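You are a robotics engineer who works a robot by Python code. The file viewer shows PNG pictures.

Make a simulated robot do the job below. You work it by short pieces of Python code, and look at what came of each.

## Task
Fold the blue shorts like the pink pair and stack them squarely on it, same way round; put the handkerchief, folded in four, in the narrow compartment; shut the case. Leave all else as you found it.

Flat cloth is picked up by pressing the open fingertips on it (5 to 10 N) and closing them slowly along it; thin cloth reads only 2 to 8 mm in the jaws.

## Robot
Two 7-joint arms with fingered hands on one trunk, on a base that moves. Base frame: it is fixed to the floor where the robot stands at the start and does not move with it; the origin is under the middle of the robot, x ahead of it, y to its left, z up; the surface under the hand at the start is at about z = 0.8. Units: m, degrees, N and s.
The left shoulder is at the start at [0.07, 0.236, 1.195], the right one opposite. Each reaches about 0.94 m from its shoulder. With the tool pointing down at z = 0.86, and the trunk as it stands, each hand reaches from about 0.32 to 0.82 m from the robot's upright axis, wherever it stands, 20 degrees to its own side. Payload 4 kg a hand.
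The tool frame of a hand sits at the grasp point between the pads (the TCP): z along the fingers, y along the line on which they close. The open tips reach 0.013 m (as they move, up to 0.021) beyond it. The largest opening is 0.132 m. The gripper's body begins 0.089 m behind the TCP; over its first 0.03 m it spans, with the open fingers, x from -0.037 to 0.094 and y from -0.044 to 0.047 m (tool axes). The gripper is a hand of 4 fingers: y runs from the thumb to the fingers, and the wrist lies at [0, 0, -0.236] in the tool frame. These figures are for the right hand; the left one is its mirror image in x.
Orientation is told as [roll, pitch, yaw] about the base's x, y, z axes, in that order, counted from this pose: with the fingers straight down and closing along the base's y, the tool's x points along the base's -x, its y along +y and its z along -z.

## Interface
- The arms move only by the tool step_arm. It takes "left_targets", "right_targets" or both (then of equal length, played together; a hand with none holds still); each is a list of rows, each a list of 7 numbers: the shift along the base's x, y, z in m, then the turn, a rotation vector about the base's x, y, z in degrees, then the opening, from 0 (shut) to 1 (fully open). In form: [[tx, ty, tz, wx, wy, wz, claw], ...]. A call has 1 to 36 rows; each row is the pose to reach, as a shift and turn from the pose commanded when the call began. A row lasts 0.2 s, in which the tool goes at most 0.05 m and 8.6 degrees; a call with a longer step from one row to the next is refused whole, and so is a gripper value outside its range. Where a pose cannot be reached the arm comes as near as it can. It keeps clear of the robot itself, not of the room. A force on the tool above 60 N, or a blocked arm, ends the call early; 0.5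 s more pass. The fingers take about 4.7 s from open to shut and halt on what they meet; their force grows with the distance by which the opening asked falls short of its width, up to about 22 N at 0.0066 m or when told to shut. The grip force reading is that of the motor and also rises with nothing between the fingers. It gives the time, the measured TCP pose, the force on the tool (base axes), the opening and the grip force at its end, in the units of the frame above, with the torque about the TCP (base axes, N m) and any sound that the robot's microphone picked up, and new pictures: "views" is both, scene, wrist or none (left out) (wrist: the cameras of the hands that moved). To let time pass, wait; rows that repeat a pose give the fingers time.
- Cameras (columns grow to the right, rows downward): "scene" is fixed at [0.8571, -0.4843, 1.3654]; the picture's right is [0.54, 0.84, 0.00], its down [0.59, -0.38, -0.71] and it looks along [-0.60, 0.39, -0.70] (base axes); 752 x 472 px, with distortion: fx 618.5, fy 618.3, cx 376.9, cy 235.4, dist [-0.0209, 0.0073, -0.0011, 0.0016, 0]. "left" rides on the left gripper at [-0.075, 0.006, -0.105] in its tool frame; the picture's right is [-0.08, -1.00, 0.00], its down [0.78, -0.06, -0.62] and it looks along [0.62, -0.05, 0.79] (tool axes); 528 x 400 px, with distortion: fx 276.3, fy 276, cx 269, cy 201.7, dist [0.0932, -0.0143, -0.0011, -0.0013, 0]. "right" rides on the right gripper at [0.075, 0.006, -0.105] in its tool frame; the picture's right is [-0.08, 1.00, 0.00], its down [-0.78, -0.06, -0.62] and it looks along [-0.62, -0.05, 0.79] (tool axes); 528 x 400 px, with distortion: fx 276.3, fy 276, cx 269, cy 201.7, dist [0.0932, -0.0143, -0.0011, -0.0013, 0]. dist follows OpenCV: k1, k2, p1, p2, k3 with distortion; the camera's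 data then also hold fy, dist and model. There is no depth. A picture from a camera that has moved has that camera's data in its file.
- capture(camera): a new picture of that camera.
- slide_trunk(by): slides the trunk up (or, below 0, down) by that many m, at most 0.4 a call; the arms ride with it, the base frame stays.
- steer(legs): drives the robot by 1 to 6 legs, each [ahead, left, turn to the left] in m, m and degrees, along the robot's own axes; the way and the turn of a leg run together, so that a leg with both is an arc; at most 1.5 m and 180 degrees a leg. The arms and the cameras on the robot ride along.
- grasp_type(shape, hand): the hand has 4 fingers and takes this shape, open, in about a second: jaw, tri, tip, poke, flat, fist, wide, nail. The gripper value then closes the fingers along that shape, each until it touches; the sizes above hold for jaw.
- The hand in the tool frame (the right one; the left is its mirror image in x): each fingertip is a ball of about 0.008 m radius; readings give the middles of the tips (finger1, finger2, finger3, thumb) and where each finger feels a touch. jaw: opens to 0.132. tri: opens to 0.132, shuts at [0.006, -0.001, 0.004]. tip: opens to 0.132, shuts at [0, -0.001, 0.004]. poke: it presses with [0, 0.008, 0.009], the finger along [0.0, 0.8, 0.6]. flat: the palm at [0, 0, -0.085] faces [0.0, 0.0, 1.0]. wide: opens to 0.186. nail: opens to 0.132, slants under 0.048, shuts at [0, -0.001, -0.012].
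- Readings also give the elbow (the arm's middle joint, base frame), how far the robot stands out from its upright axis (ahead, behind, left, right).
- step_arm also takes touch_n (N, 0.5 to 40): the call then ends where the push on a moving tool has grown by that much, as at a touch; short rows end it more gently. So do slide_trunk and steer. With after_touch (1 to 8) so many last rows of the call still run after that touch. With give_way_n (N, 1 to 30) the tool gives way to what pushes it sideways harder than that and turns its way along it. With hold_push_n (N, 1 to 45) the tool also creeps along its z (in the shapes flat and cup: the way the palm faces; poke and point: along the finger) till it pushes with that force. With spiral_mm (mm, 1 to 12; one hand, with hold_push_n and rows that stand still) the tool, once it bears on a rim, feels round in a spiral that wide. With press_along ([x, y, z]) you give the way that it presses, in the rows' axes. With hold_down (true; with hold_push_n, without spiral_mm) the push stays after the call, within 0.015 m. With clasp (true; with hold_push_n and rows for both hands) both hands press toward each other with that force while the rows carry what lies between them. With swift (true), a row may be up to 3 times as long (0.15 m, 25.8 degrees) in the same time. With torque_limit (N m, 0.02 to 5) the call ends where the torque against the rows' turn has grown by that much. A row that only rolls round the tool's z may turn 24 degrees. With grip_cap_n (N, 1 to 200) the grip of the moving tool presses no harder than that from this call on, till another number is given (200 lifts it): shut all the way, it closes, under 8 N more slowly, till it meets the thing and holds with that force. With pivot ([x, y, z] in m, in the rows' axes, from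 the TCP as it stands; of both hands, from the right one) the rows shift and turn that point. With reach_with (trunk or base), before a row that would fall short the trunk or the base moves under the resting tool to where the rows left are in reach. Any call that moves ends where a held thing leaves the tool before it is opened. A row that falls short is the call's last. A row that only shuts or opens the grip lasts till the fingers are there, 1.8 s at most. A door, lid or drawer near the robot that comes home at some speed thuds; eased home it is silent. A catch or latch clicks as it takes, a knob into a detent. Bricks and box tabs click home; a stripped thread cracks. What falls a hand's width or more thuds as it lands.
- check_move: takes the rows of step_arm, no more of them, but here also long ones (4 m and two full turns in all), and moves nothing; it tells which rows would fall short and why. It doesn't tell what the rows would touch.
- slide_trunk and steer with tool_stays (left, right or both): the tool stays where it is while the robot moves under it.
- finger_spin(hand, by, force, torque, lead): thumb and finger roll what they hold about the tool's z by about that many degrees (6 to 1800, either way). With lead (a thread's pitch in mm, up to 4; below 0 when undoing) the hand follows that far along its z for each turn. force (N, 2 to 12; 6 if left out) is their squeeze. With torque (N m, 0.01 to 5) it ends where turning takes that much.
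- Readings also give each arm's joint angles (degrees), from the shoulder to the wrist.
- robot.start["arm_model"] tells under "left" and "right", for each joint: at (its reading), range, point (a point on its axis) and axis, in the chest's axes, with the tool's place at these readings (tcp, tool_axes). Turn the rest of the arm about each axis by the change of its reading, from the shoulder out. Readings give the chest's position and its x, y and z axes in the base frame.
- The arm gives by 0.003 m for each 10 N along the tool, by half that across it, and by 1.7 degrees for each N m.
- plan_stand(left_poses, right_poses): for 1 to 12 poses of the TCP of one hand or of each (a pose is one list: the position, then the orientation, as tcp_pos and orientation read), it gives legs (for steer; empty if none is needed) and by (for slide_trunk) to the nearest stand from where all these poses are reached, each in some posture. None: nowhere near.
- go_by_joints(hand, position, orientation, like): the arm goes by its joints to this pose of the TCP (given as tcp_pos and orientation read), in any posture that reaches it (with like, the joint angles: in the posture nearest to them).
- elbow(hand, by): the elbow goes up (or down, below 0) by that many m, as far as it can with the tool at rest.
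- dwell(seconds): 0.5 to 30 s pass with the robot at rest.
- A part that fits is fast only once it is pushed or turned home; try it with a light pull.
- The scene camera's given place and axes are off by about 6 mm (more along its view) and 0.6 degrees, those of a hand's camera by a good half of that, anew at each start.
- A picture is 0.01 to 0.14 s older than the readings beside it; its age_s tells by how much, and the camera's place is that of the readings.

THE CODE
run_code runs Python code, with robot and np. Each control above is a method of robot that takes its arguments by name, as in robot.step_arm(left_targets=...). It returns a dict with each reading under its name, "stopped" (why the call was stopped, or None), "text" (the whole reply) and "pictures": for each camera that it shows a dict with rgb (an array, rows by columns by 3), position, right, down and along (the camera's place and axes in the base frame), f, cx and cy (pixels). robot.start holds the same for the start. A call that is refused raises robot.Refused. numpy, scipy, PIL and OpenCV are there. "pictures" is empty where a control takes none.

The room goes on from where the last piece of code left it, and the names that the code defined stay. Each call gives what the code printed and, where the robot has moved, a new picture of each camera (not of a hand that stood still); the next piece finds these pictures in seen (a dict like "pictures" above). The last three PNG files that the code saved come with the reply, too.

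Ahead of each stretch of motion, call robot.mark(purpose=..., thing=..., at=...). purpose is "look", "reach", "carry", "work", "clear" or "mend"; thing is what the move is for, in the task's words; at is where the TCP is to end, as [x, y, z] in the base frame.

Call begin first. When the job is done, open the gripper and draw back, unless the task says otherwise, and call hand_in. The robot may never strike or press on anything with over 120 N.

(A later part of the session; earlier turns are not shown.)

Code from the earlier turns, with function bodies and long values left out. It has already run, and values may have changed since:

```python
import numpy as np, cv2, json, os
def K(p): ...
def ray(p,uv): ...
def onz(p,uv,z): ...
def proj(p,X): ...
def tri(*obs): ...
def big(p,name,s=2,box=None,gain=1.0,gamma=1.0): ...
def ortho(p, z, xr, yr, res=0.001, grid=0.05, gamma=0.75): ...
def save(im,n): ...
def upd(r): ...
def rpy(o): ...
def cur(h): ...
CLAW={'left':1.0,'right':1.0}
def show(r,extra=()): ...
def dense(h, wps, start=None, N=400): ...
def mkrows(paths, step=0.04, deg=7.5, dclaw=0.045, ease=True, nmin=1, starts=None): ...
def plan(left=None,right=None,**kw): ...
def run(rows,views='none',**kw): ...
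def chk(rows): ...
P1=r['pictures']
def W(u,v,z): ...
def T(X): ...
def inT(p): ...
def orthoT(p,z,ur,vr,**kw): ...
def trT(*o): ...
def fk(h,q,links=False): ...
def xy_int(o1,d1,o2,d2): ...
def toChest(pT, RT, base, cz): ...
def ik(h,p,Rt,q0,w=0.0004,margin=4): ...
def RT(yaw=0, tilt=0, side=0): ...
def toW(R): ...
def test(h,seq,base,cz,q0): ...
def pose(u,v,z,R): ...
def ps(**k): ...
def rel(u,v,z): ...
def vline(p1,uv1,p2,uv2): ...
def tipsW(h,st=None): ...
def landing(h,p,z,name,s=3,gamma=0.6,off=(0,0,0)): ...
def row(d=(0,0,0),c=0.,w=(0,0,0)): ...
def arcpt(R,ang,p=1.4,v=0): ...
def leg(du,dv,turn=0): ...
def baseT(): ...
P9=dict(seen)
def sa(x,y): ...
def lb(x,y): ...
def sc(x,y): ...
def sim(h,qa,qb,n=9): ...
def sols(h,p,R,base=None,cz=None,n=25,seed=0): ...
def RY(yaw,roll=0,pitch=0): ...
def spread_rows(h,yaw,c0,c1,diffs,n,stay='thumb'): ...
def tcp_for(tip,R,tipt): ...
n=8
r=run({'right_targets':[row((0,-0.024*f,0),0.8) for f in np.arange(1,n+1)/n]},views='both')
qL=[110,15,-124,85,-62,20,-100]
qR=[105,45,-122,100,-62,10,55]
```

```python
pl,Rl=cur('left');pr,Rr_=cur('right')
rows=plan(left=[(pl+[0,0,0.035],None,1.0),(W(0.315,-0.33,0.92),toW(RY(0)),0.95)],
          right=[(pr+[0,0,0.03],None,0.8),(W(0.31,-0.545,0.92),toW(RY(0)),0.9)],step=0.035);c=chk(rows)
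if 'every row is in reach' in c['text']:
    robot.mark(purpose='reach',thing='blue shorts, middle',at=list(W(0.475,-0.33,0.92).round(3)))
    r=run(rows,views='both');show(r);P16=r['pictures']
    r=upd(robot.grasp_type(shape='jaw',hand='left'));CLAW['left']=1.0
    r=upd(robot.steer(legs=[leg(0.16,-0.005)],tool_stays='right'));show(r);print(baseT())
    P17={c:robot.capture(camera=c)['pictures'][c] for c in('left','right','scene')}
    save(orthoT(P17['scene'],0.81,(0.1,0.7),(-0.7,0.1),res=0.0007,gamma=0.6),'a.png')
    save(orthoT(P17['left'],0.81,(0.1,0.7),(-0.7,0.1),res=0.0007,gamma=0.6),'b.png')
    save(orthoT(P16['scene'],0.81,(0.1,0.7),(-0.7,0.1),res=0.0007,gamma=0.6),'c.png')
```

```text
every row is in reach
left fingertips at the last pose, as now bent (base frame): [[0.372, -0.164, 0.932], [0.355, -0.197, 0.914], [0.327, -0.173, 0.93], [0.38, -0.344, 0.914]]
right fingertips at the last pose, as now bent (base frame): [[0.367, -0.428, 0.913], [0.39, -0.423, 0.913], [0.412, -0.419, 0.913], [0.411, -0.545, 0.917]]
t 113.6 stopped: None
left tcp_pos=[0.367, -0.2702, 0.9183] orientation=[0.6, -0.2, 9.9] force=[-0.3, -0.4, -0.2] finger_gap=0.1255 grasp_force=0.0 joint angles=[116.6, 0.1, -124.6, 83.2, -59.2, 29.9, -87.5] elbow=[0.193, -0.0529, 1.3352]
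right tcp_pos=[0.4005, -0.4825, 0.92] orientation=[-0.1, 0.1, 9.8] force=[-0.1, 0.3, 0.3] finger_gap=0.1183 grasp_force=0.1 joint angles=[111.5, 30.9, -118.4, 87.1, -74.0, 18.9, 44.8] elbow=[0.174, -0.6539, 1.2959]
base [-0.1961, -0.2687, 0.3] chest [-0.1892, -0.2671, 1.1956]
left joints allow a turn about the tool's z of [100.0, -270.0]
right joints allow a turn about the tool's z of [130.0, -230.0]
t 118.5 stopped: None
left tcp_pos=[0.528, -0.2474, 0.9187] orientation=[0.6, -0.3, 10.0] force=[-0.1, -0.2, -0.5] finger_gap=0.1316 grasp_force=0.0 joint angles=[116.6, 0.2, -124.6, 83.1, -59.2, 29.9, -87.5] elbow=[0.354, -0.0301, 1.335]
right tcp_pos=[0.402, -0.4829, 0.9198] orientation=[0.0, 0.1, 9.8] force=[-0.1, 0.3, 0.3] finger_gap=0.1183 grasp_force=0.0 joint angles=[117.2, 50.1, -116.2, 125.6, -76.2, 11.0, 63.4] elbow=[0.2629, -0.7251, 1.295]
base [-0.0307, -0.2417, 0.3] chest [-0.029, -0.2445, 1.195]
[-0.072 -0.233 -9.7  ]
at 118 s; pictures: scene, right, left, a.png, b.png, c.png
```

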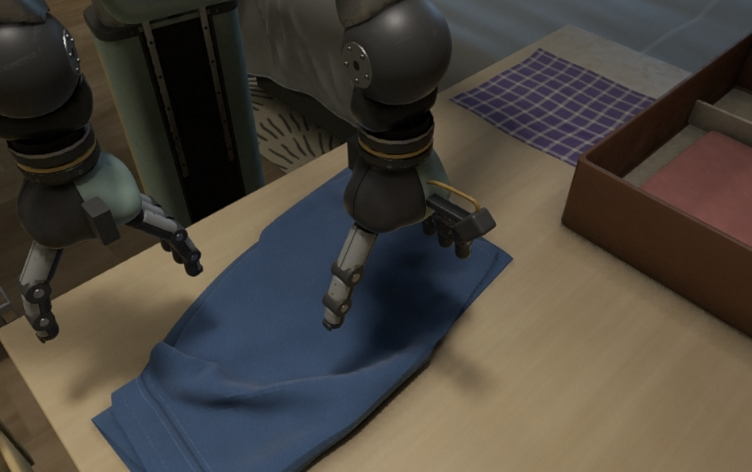

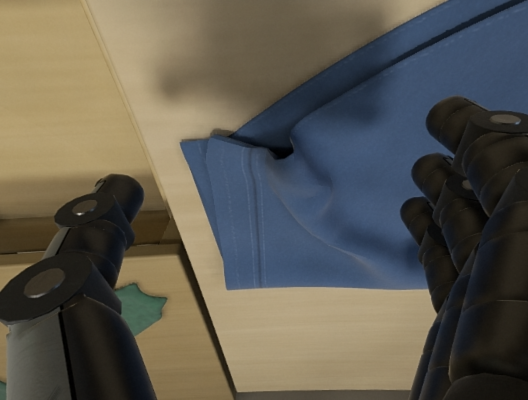

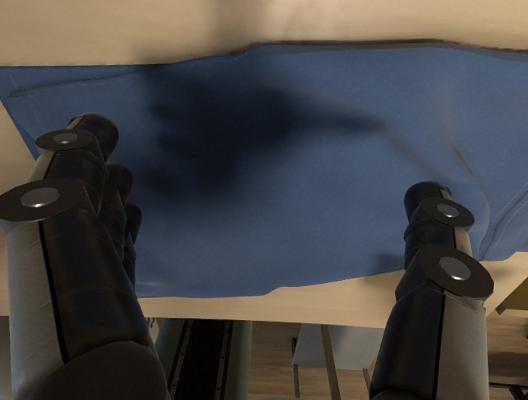

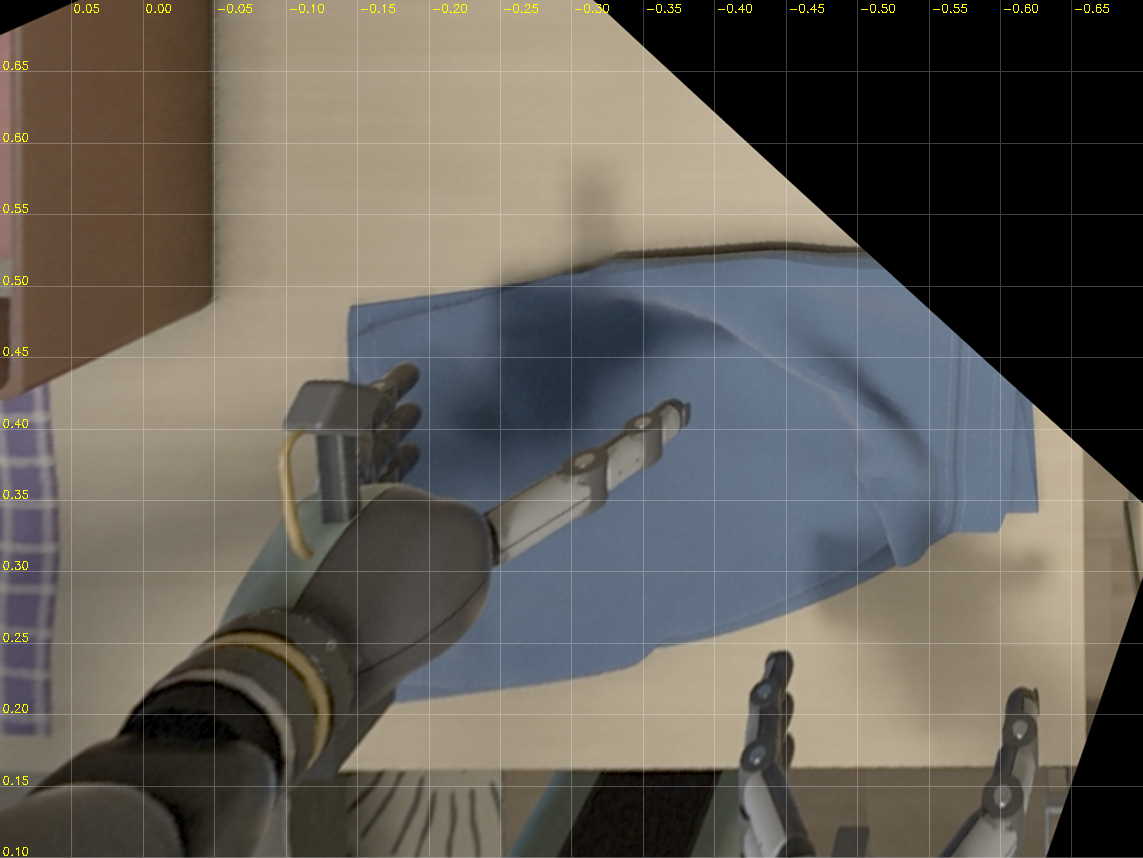

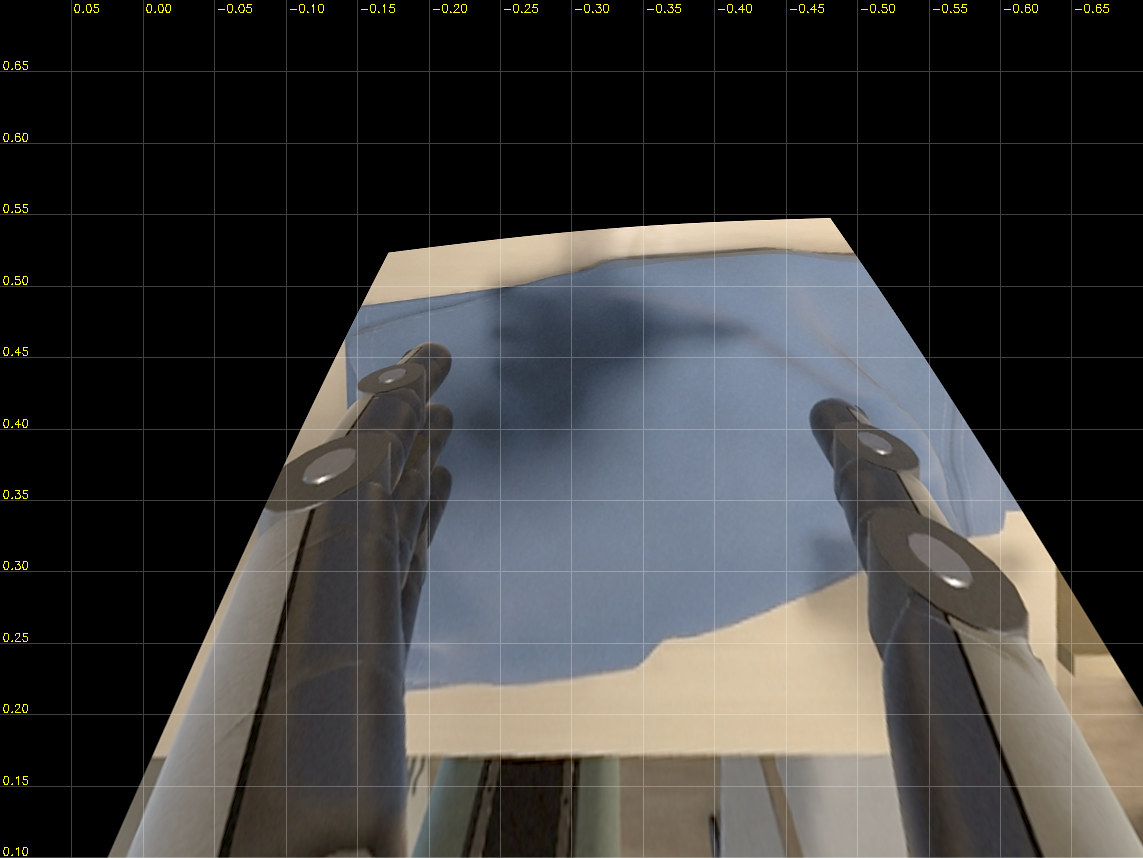

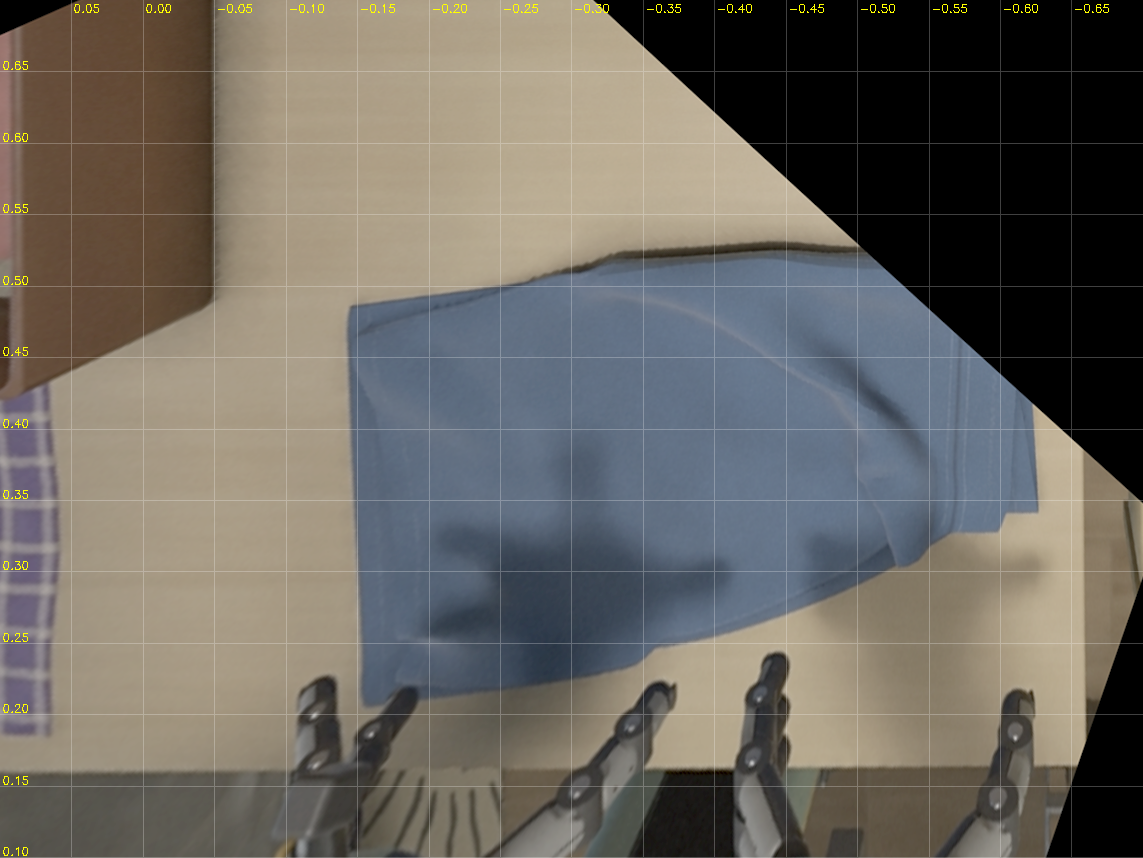

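```python
big(P16['scene'],'a.png',6,box=(280,140,520,300),gamma=0.5,gain=1.3)
save(orthoT(P16['left'],0.81,(0.13,0.45),(-0.55,-0.1),res=0.0004,gamma=0.5),'b.png')
save(orthoT(P17['right'],0.812,(0.2,0.6),(-0.7,-0.3),res=0.0004,gamma=0.5),'c.png')
```

```text
at 118 s; pictures: a.png, b.png, c.png
```

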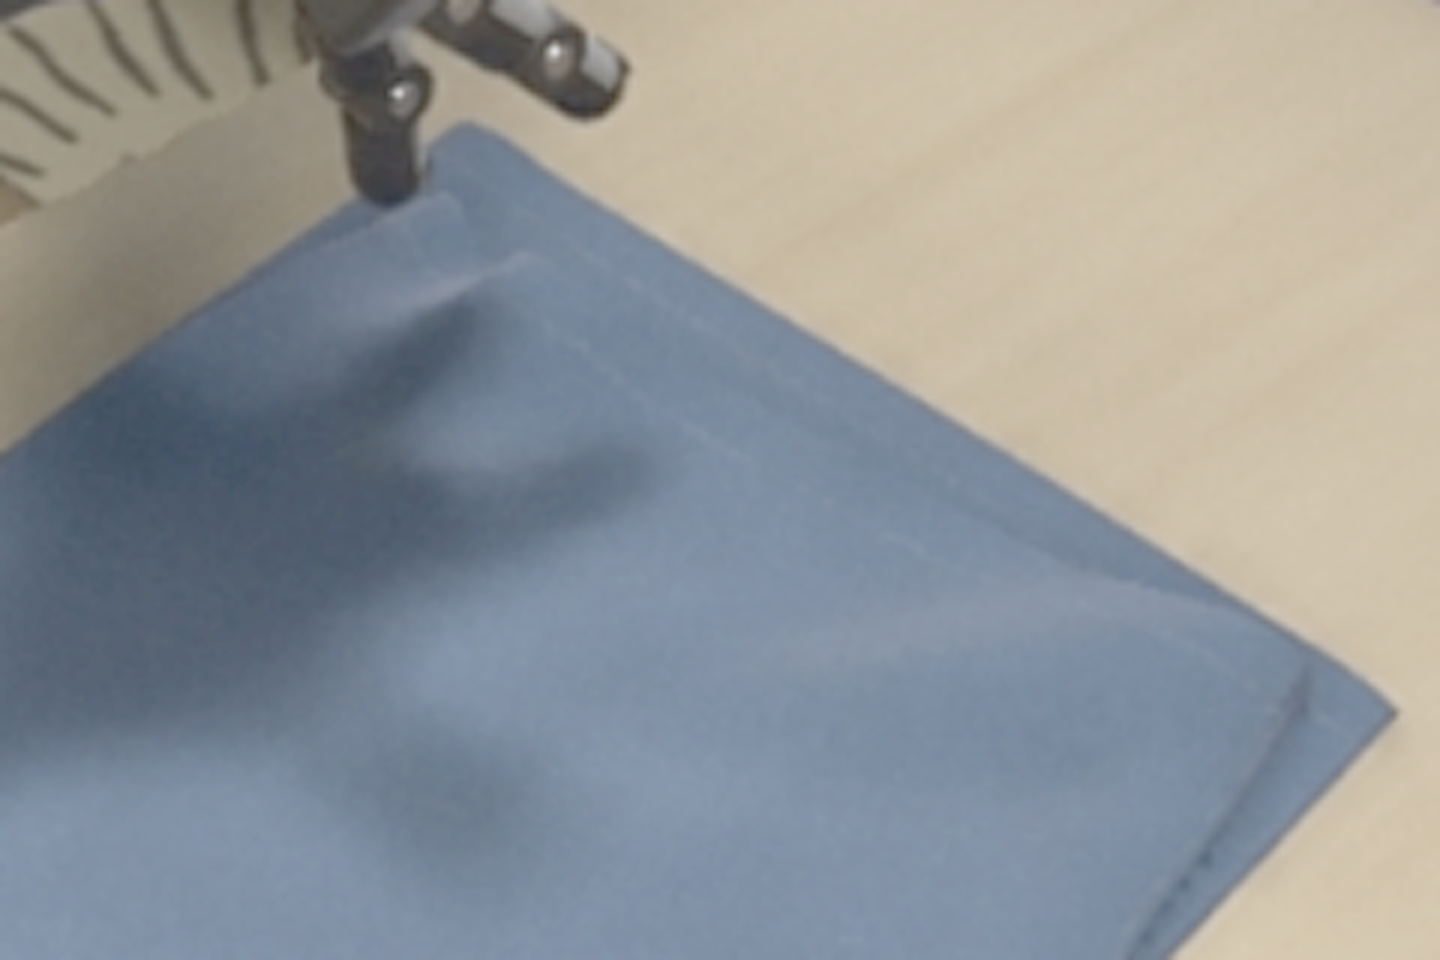

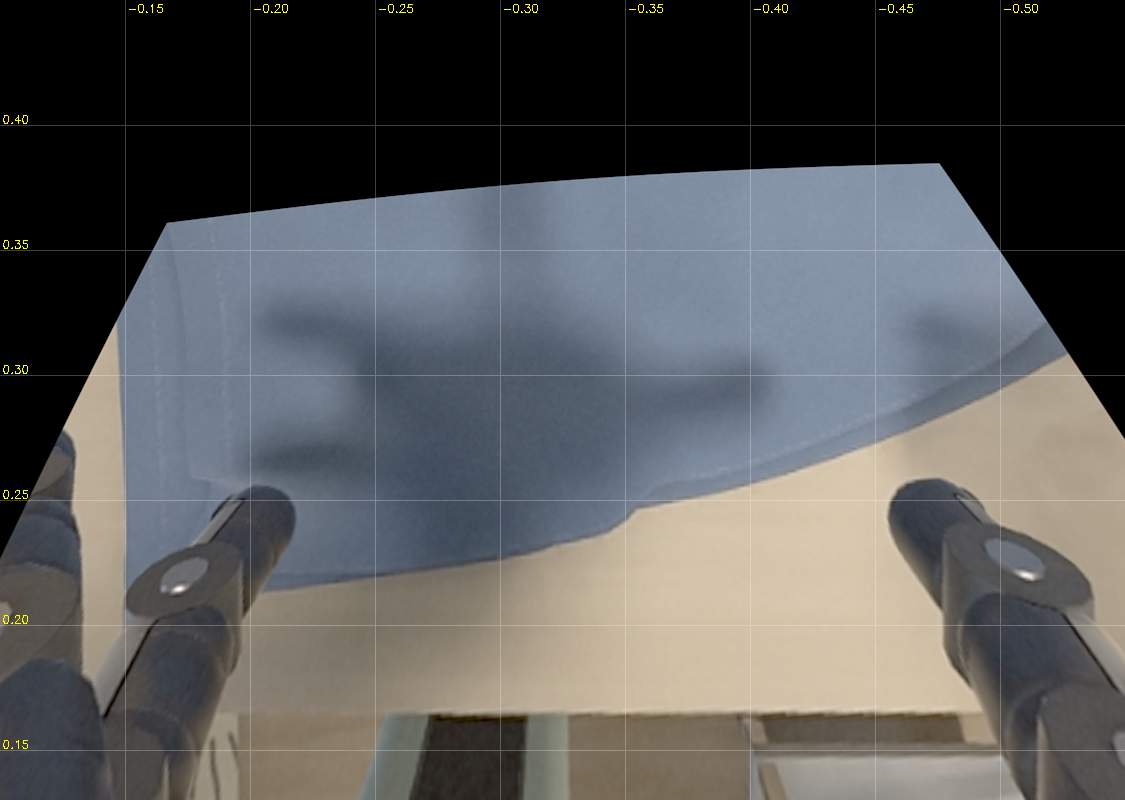

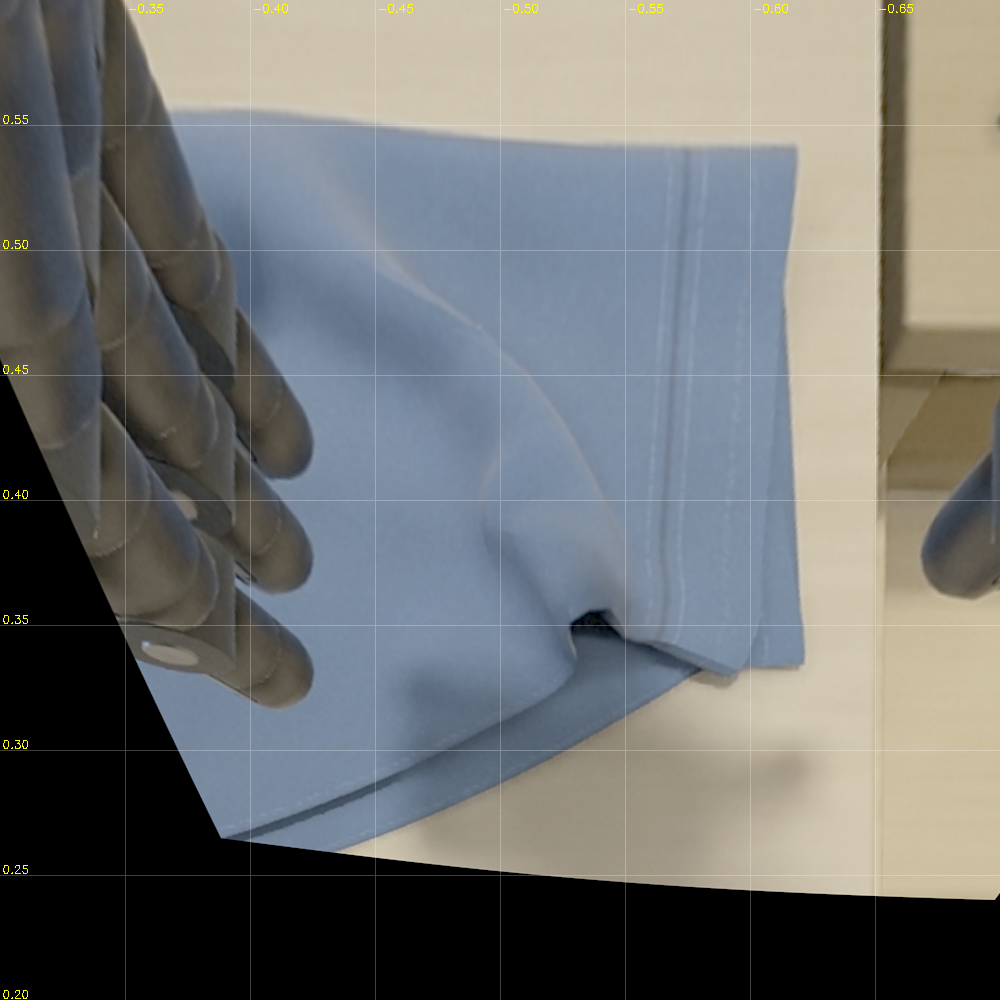

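```python
robot.mark(purpose='mend',thing='blue shorts, smooth the top layer',at=list(W(0.277,-0.27,0.821).round(3)))
rows=plan(left=[(W(0.31,-0.282,0.875),toW(RY(0)),1.0),(W(0.277,-0.272,0.83),toW(RY(0)),1.0)],
          right=[(W(0.345,-0.517,0.875),toW(RY(0,5)),0.9),(W(0.351,-0.512,0.836),toW(RY(0,6)),0.9)],step=0.035);c=chk(rows)
if 'every row is in reach' in c['text']:
    r=run(rows)
    r=run({'left_targets':[row((0,0,0),1.0)]*8,'right_targets':[row((0,0,0),0.9)]*8},hold_push_n=2.5,views='wrist');show(r)
    print([T(t).round(4) for t in tipsW('left')]);print([T(t).round(4) for t in tipsW('right')])
```

```text
every row is in reach
left fingertips at the last pose, as now bent (base frame): [[0.33, -0.143, 0.825], [0.308, -0.147, 0.825], [0.285, -0.151, 0.825], [0.333, -0.293, 0.826]]
right fingertips at the last pose, as now bent (base frame): [[0.401, -0.381, 0.838], [0.423, -0.377, 0.838], [0.446, -0.373, 0.837], [0.447, -0.511, 0.825]]
t 123.3 stopped: None
left tcp_pos=[0.3208, -0.219, 0.8228] orientation=[0.0, 0.0, 9.9] force=[0.2, -0.3, -0.3] finger_gap=0.1316 grasp_force=0.1 joint angles=[109.4, 7.1, -121.0, 124.0, -56.1, 1.0, -58.6] elbow=[0.3678, 0.0122, 1.2949]
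right tcp_pos=[0.4353, -0.4431, 0.8293] orientation=[6.1, 0.0, 10.0] force=[-0.2, 0.4, 0.5] finger_gap=0.1183 grasp_force=0.0 joint angles=[105.4, 44.3, -120.7, 114.6, -62.4, 5.0, 58.5] elbow=[0.3019, -0.6989, 1.25]
base [-0.0308, -0.2417, 0.3] chest [-0.0293, -0.2444, 1.1943]
left_mean force [0.01, -0.42, -0.29]
right_mean force [-0.05, 0.28, 0.28]
left joints allow a turn about the tool's z of [120.0, -230.0]
right joints allow a turn about the tool's z of [110.0, -230.0]
[array([ 0.3015, -0.1971,  0.8173]), array([ 0.2777, -0.198 ,  0.8177]), array([ 0.2549, -0.1972,  0.8193]), array([ 0.2779, -0.3474,  0.8192])]
[array([ 0.3288, -0.4442,  0.8319]), array([ 0.351 , -0.4447,  0.8315]), array([ 0.3749, -0.4439,  0.8303]), array([ 0.3511, -0.5805,  0.818 ])]
at 123 s; pictures: scene, right, left
```

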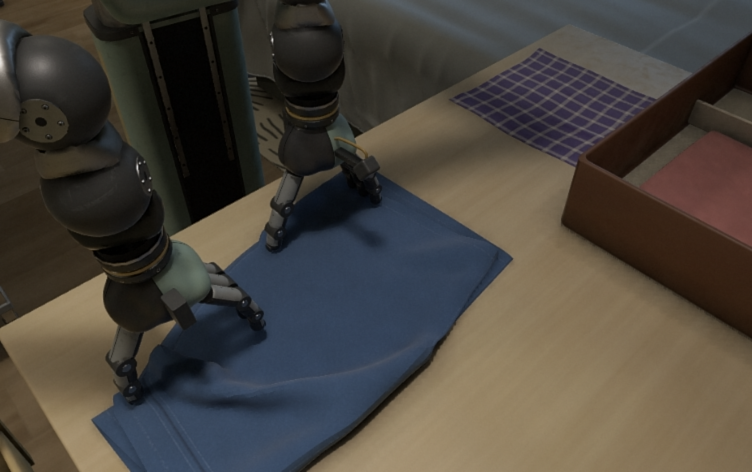

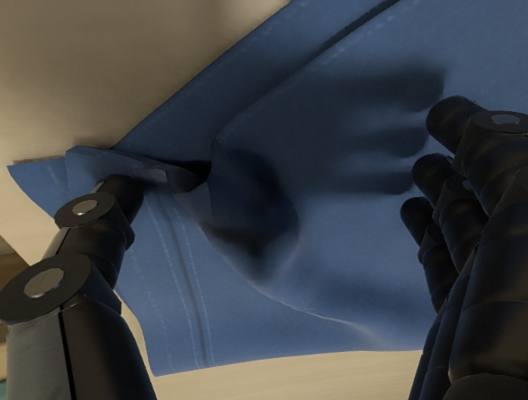

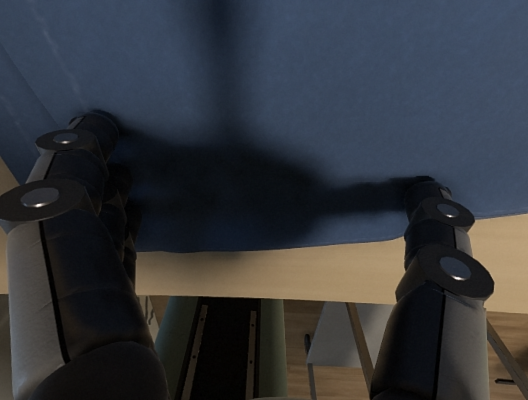

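```python
fr=[0,0,0,0]+list(np.arange(1,9)/8)
lr=[row((0,0.025*f,-0.0035*min(1,(i+1)/2)),1.0) for i,f in enumerate(fr)]
rr=[row((0,-0.026*f,-0.0025*min(1,(i+1)/2)),0.9) for i,f in enumerate(fr)]
r=run({'left_targets':lr,'right_targets':rr},hold_push_n=2.5,views='both');show(r)
print([T(t).round(4) for t in tipsW('left')]);print([T(t).round(4) for t in tipsW('right')])
save(orthoT(r['pictures']['scene'],0.81,(0.1,0.7),(-0.7,0.1),res=0.0007,gamma=0.6),'a.png')
big(r['pictures']['right'],'b.png',2.5,gamma=0.55)
```

```text
t 126.2 stopped: None
left tcp_pos=[0.3161, -0.1948, 0.8191] orientation=[0.0, -0.1, 9.9] force=[0.6, -1.3, 1.1] finger_gap=0.132 grasp_force=0.0 joint angles=[109.3, 10.5, -122.7, 127.1, -55.8, -1.3, -59.9] elbow=[0.3669, 0.033, 1.2931]
right tcp_pos=[0.4397, -0.4678, 0.8248] orientation=[5.8, 0.0, 9.9] force=[-0.2, 1.8, 3.0] finger_gap=0.1191 grasp_force=0.1 joint angles=[105.3, 47.1, -121.6, 113.3, -62.6, 5.0, 54.3] elbow=[0.2911, -0.713, 1.2469]
base [-0.0308, -0.2417, 0.3] chest [-0.0296, -0.2441, 1.1943]
left joints allow a turn about the tool's z of [120.0, -230.0]
right joints allow a turn about the tool's z of [120.0, -230.0]
[array([ 0.3011, -0.1726,  0.8139]), array([ 0.2773, -0.1733,  0.814 ]), array([ 0.2553, -0.1716,  0.8128]), array([ 0.2775, -0.3228,  0.8152])]
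[array([ 0.329 , -0.4692,  0.8271]), array([ 0.3512, -0.4698,  0.8266]), array([ 0.3751, -0.469 ,  0.8255]), array([ 0.3511, -0.6057,  0.8139])]
at 126 s; pictures: scene, right, left, a.png, b.png
```

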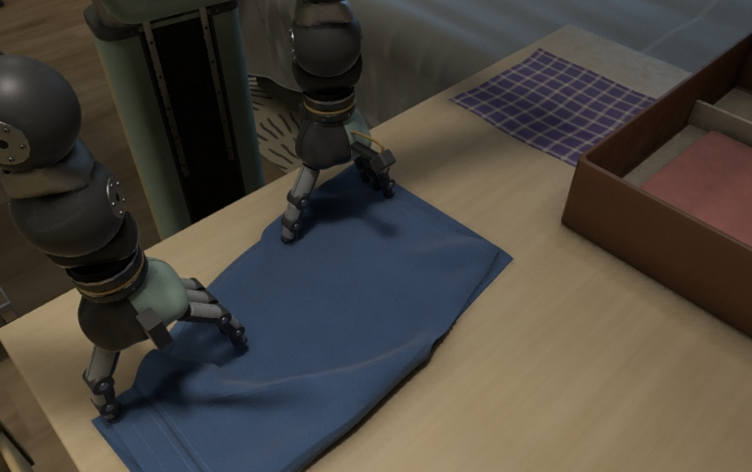

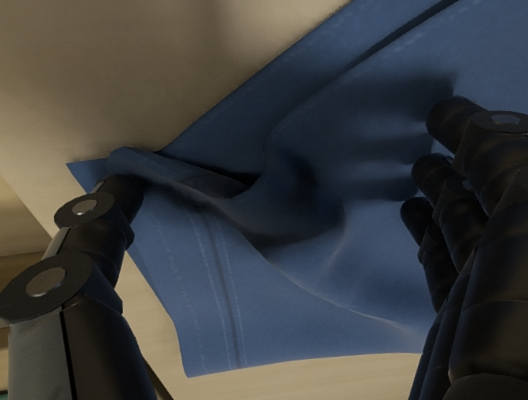

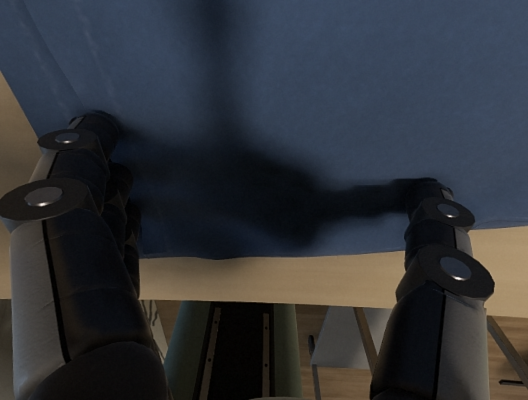

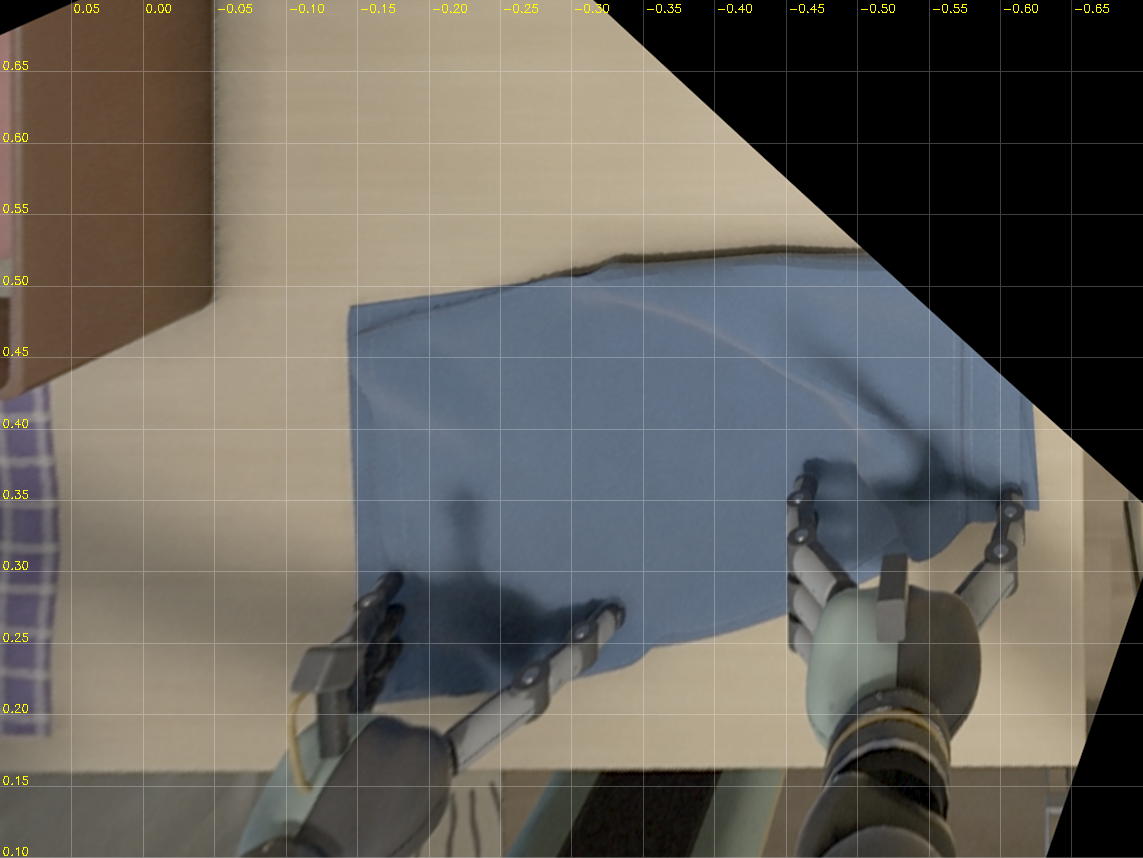

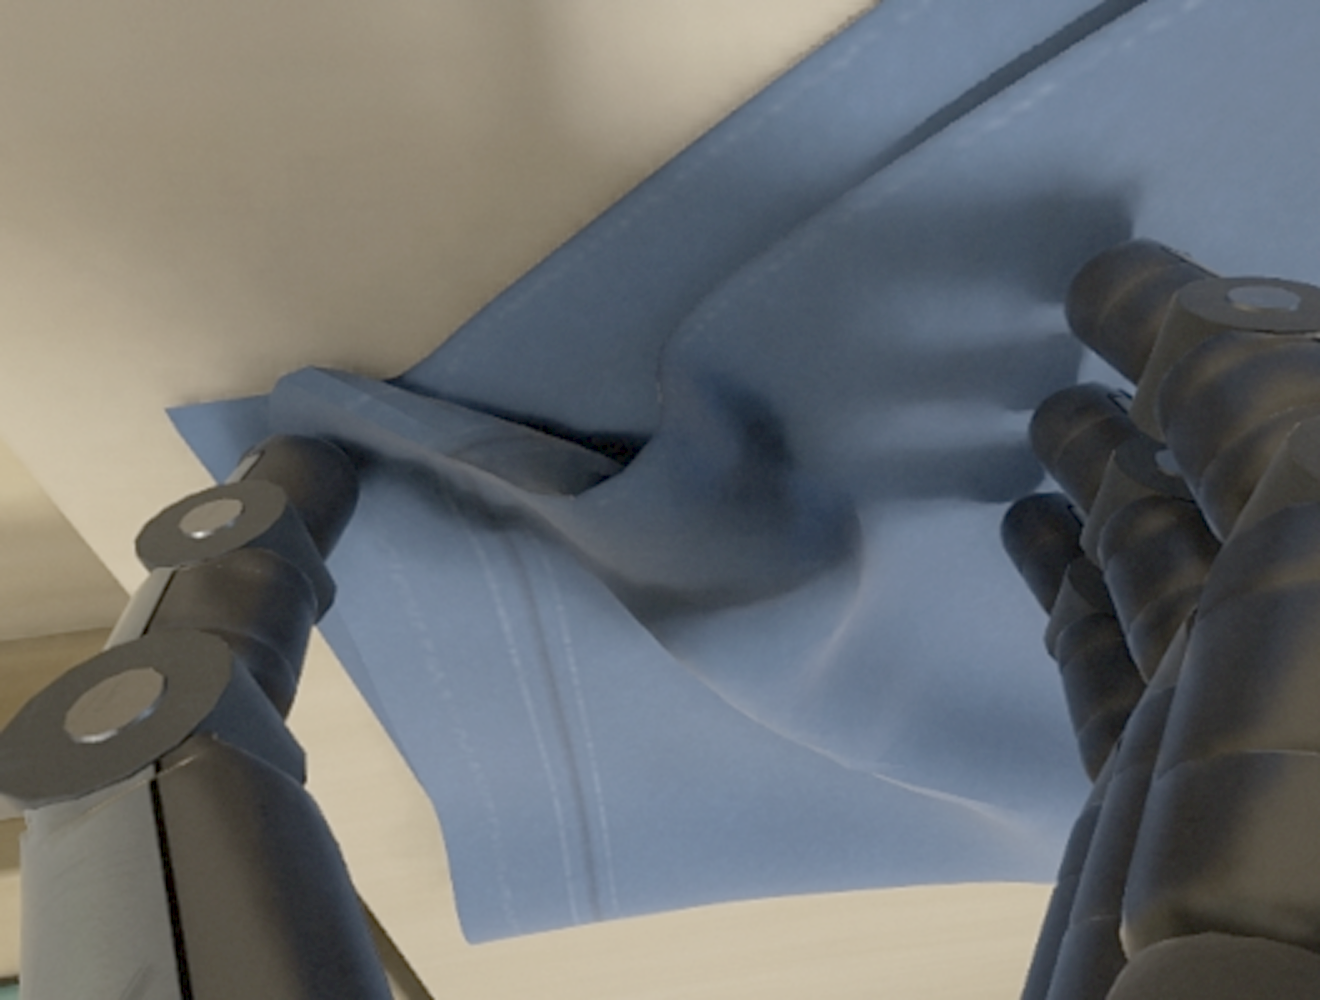

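```python
Q={}
for c in ['scene','left','right']:
    r=robot.capture(camera=c); Q[c]=r['pictures'][c]
print(r['text'][:1500])
big(Q['scene'],'s.png',2)
big(Q['left'],'l.png',2)
big(Q['right'],'r.png',2)
```

```text
taken
at 126 s; pictures: s.png, l.png, r.png
```

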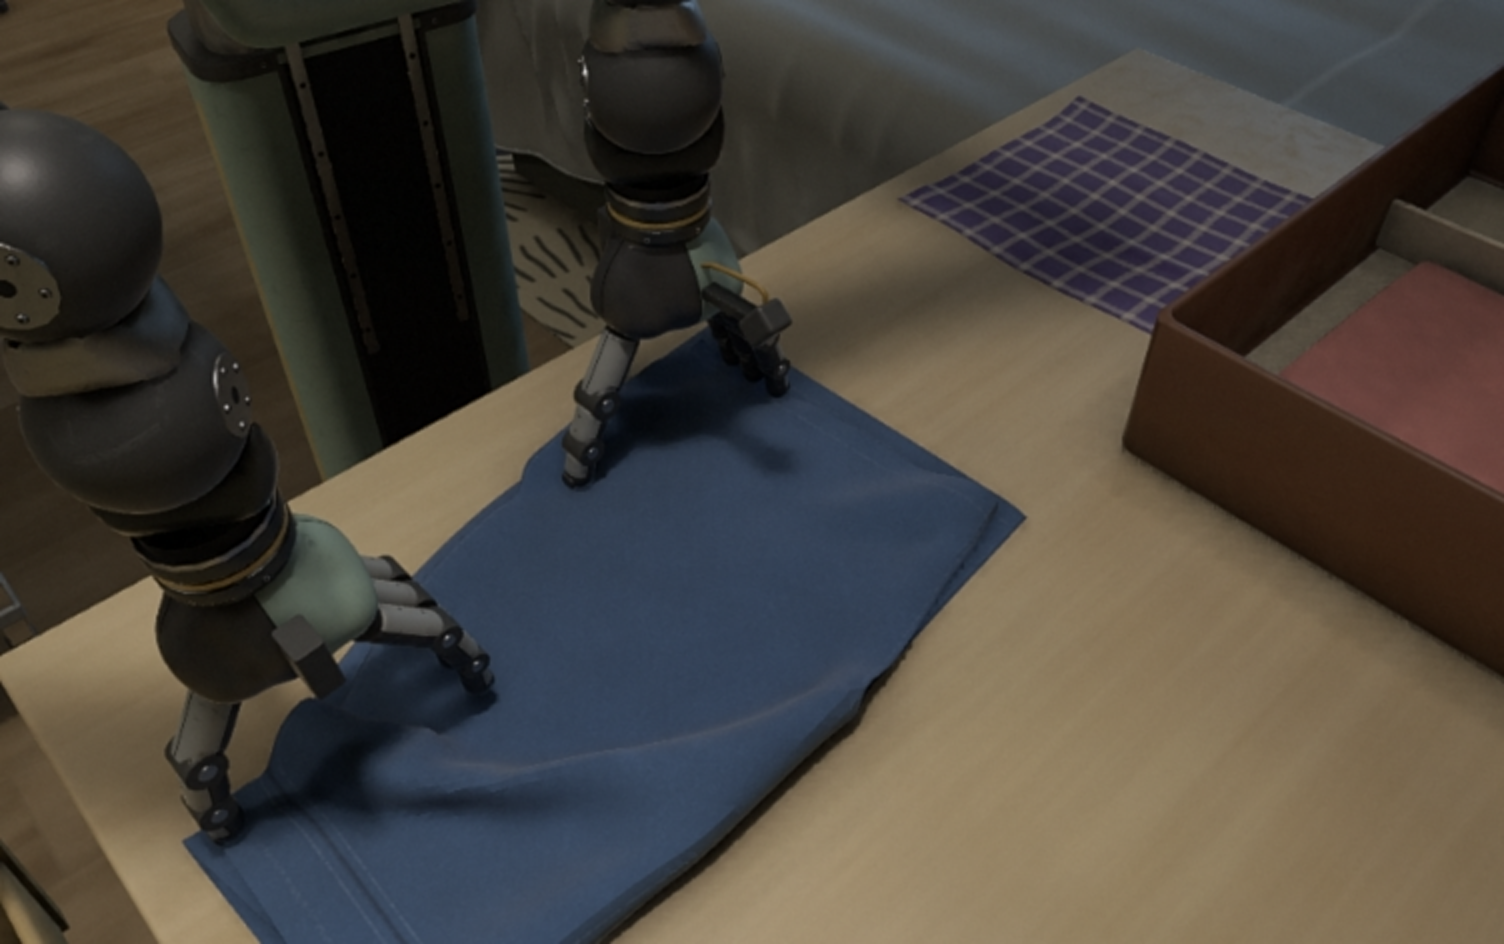

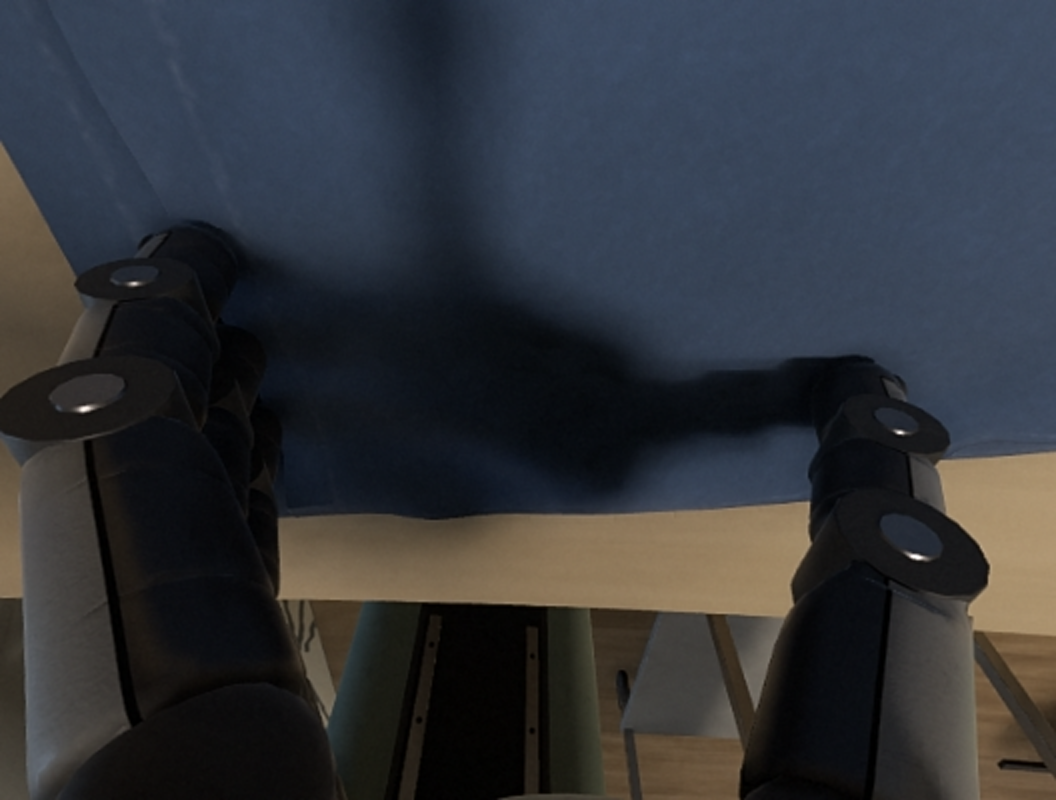

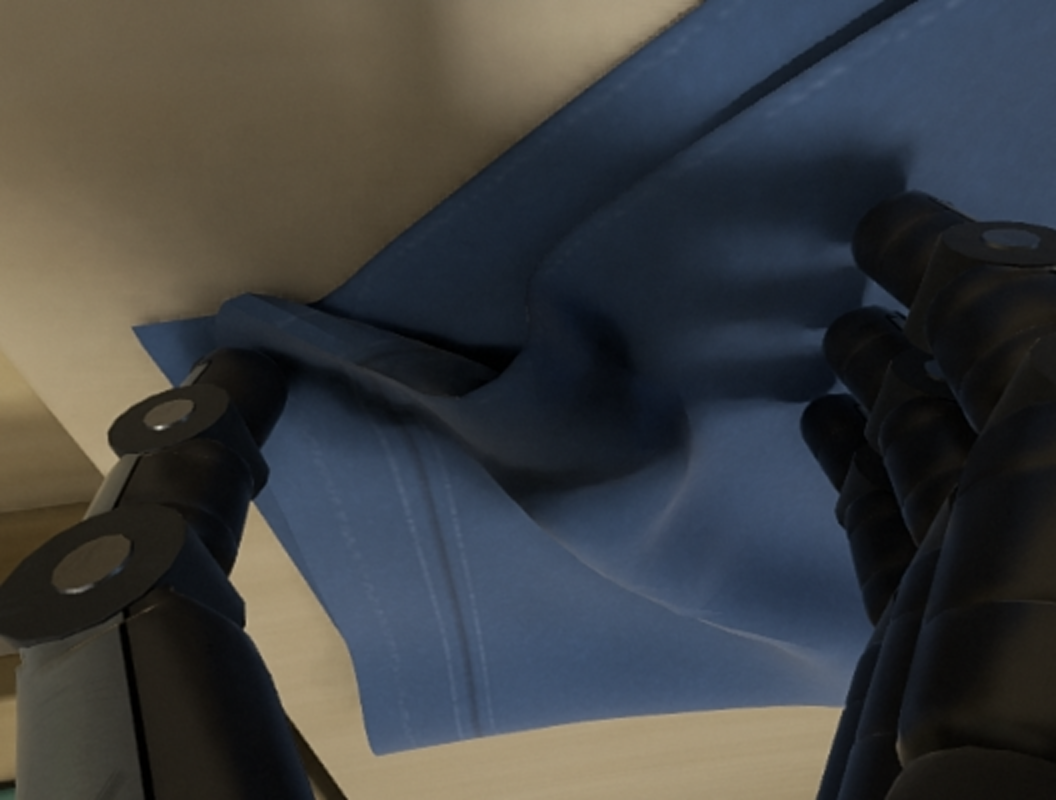

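```python
big(P1['left'],'a.png',2.5,gamma=0.7)
im=orthoT(Q['scene'],0.808,(0.12,0.72),(-0.7,0.4),gamma=0.7)
save(im,'b.png')
```

```text
at 126 s; pictures: a.png, b.png
```

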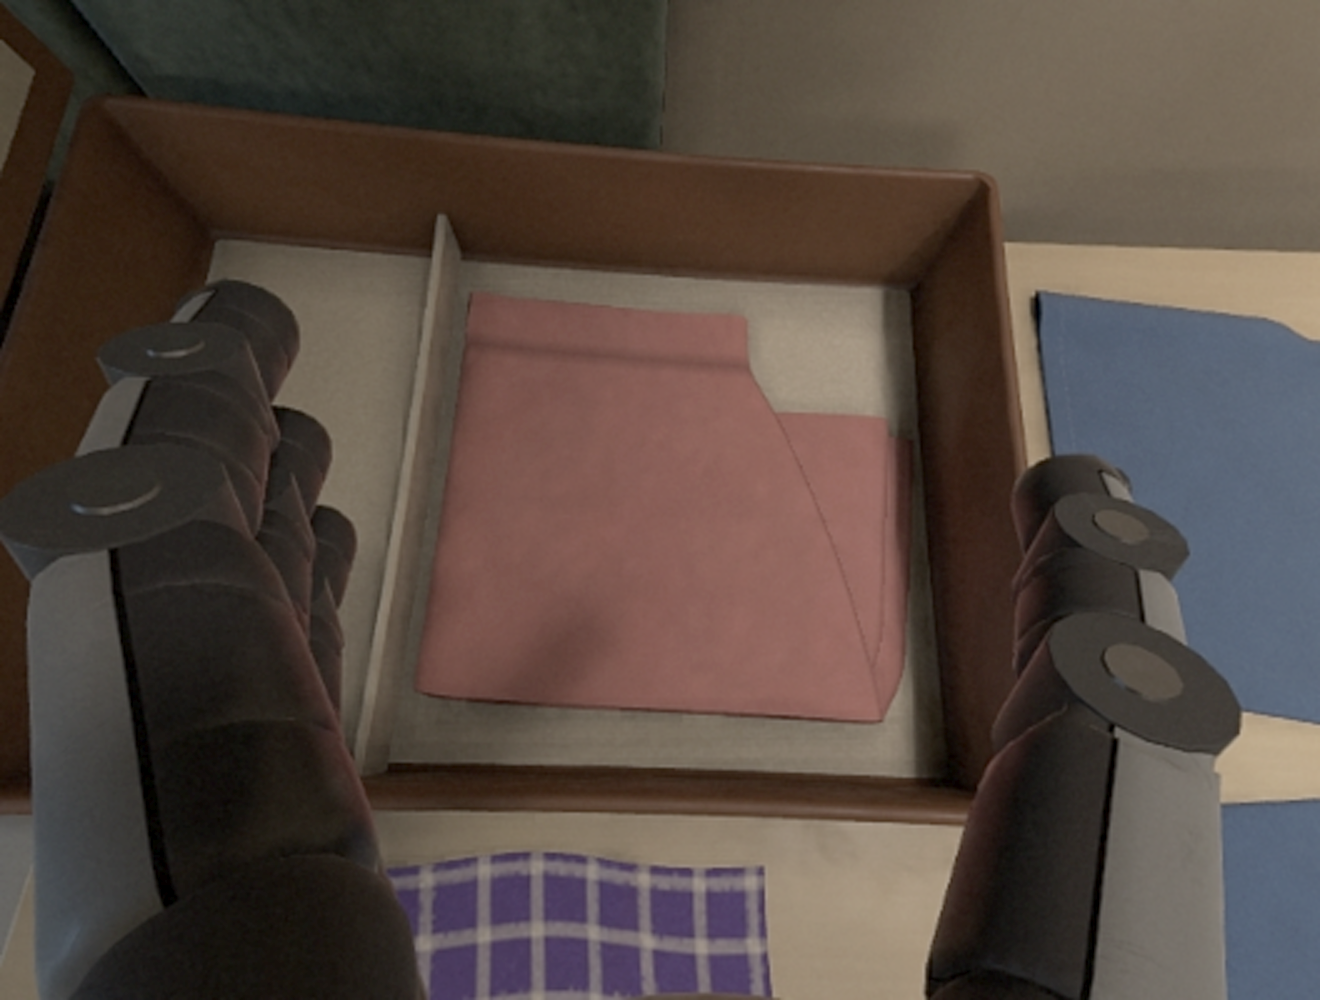

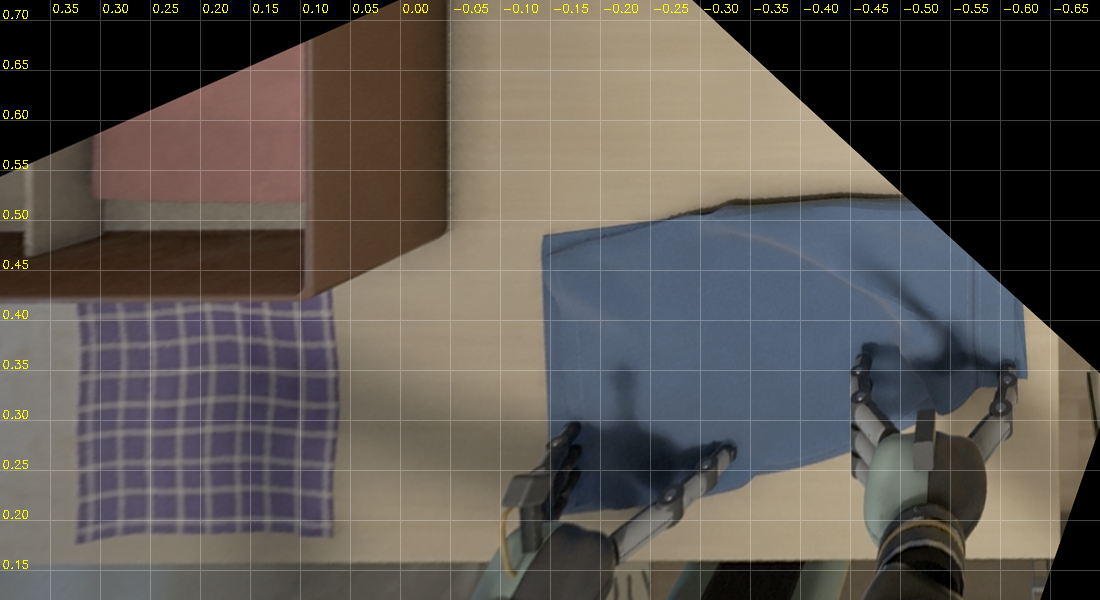

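```python
Rp=toW(RY(0,1.0))
rows=plan(left=[(W(0.285,-0.247,0.85),None,1.0),(W(0.43,-0.28,0.865),Rp,0.94),(W(0.47,-0.36,0.848),Rp,0.88),(W(0.47,-0.36,0.828),Rp,0.88)],
          right=[(W(0.352,-0.537,0.86),None,0.9),(W(0.32,-0.47,0.872),Rp,0.88),(W(0.308,-0.366,0.848),Rp,0.88),(W(0.308,-0.366,0.828),Rp,0.88)],step=0.035)
c=robot.check_move(**rows);print(c['text'][:600]);print(len(rows['left_targets']))
if 'every row is in reach' in c['text']:
    robot.mark(purpose='reach',thing='blue shorts',at=list(W(0.47,-0.36,0.82)))
    r=run(rows,views='both');show(r);P18=r['pictures']
    landing('left',P18['left'],0.811,'l.png',s=2);landing('right',P18['right'],0.811,'r.png',s=2);landing('right',P18['scene'],0.811,'s.png',s=2)
```

```text
every row is in reach
left fingertips at the last pose, as now bent (base frame): [[0.535, -0.195, 0.823], [0.512, -0.2, 0.823], [0.49, -0.203, 0.822], [0.539, -0.348, 0.822]]
right fingertips at the last pose, as now bent (base frame): [[0.332, -0.245, 0.824], [0.355, -0.241, 0.824], [0.377, -0.237, 0.823], [0.379, -0.375, 0.822]]
11
t 128.9 stopped: None
left tcp_pos=[0.5254, -0.2729, 0.8266] orientation=[1.2, 0.1, 10.0] force=[-0.5, 0.3, -0.3] finger_gap=0.1157 grasp_force=0.1 joint angles=[105.5, -5.7, -127.1, 75.6, -56.7, 24.0, -87.3] elbow=[0.3709, -0.0638, 1.2689]
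right tcp_pos=[0.3672, -0.3072, 0.8276] orientation=[1.2, -0.1, 10.2] force=[-0.3, 0.3, 0.2] finger_gap=0.117 grasp_force=0.1 joint angles=[102.1, 20.9, -114.3, 120.9, -66.0, -0.5, 87.7] elbow=[0.3689, -0.573, 1.2531]
base [-0.0308, -0.2417, 0.3] chest [-0.0287, -0.244, 1.1954]
left joints allow a turn about the tool's z of [100.0, -270.0]
right joints allow a turn about the tool's z of [80.0, -270.0]
at 129 s; pictures: scene, right, left, l.png, r.png, s.png
```

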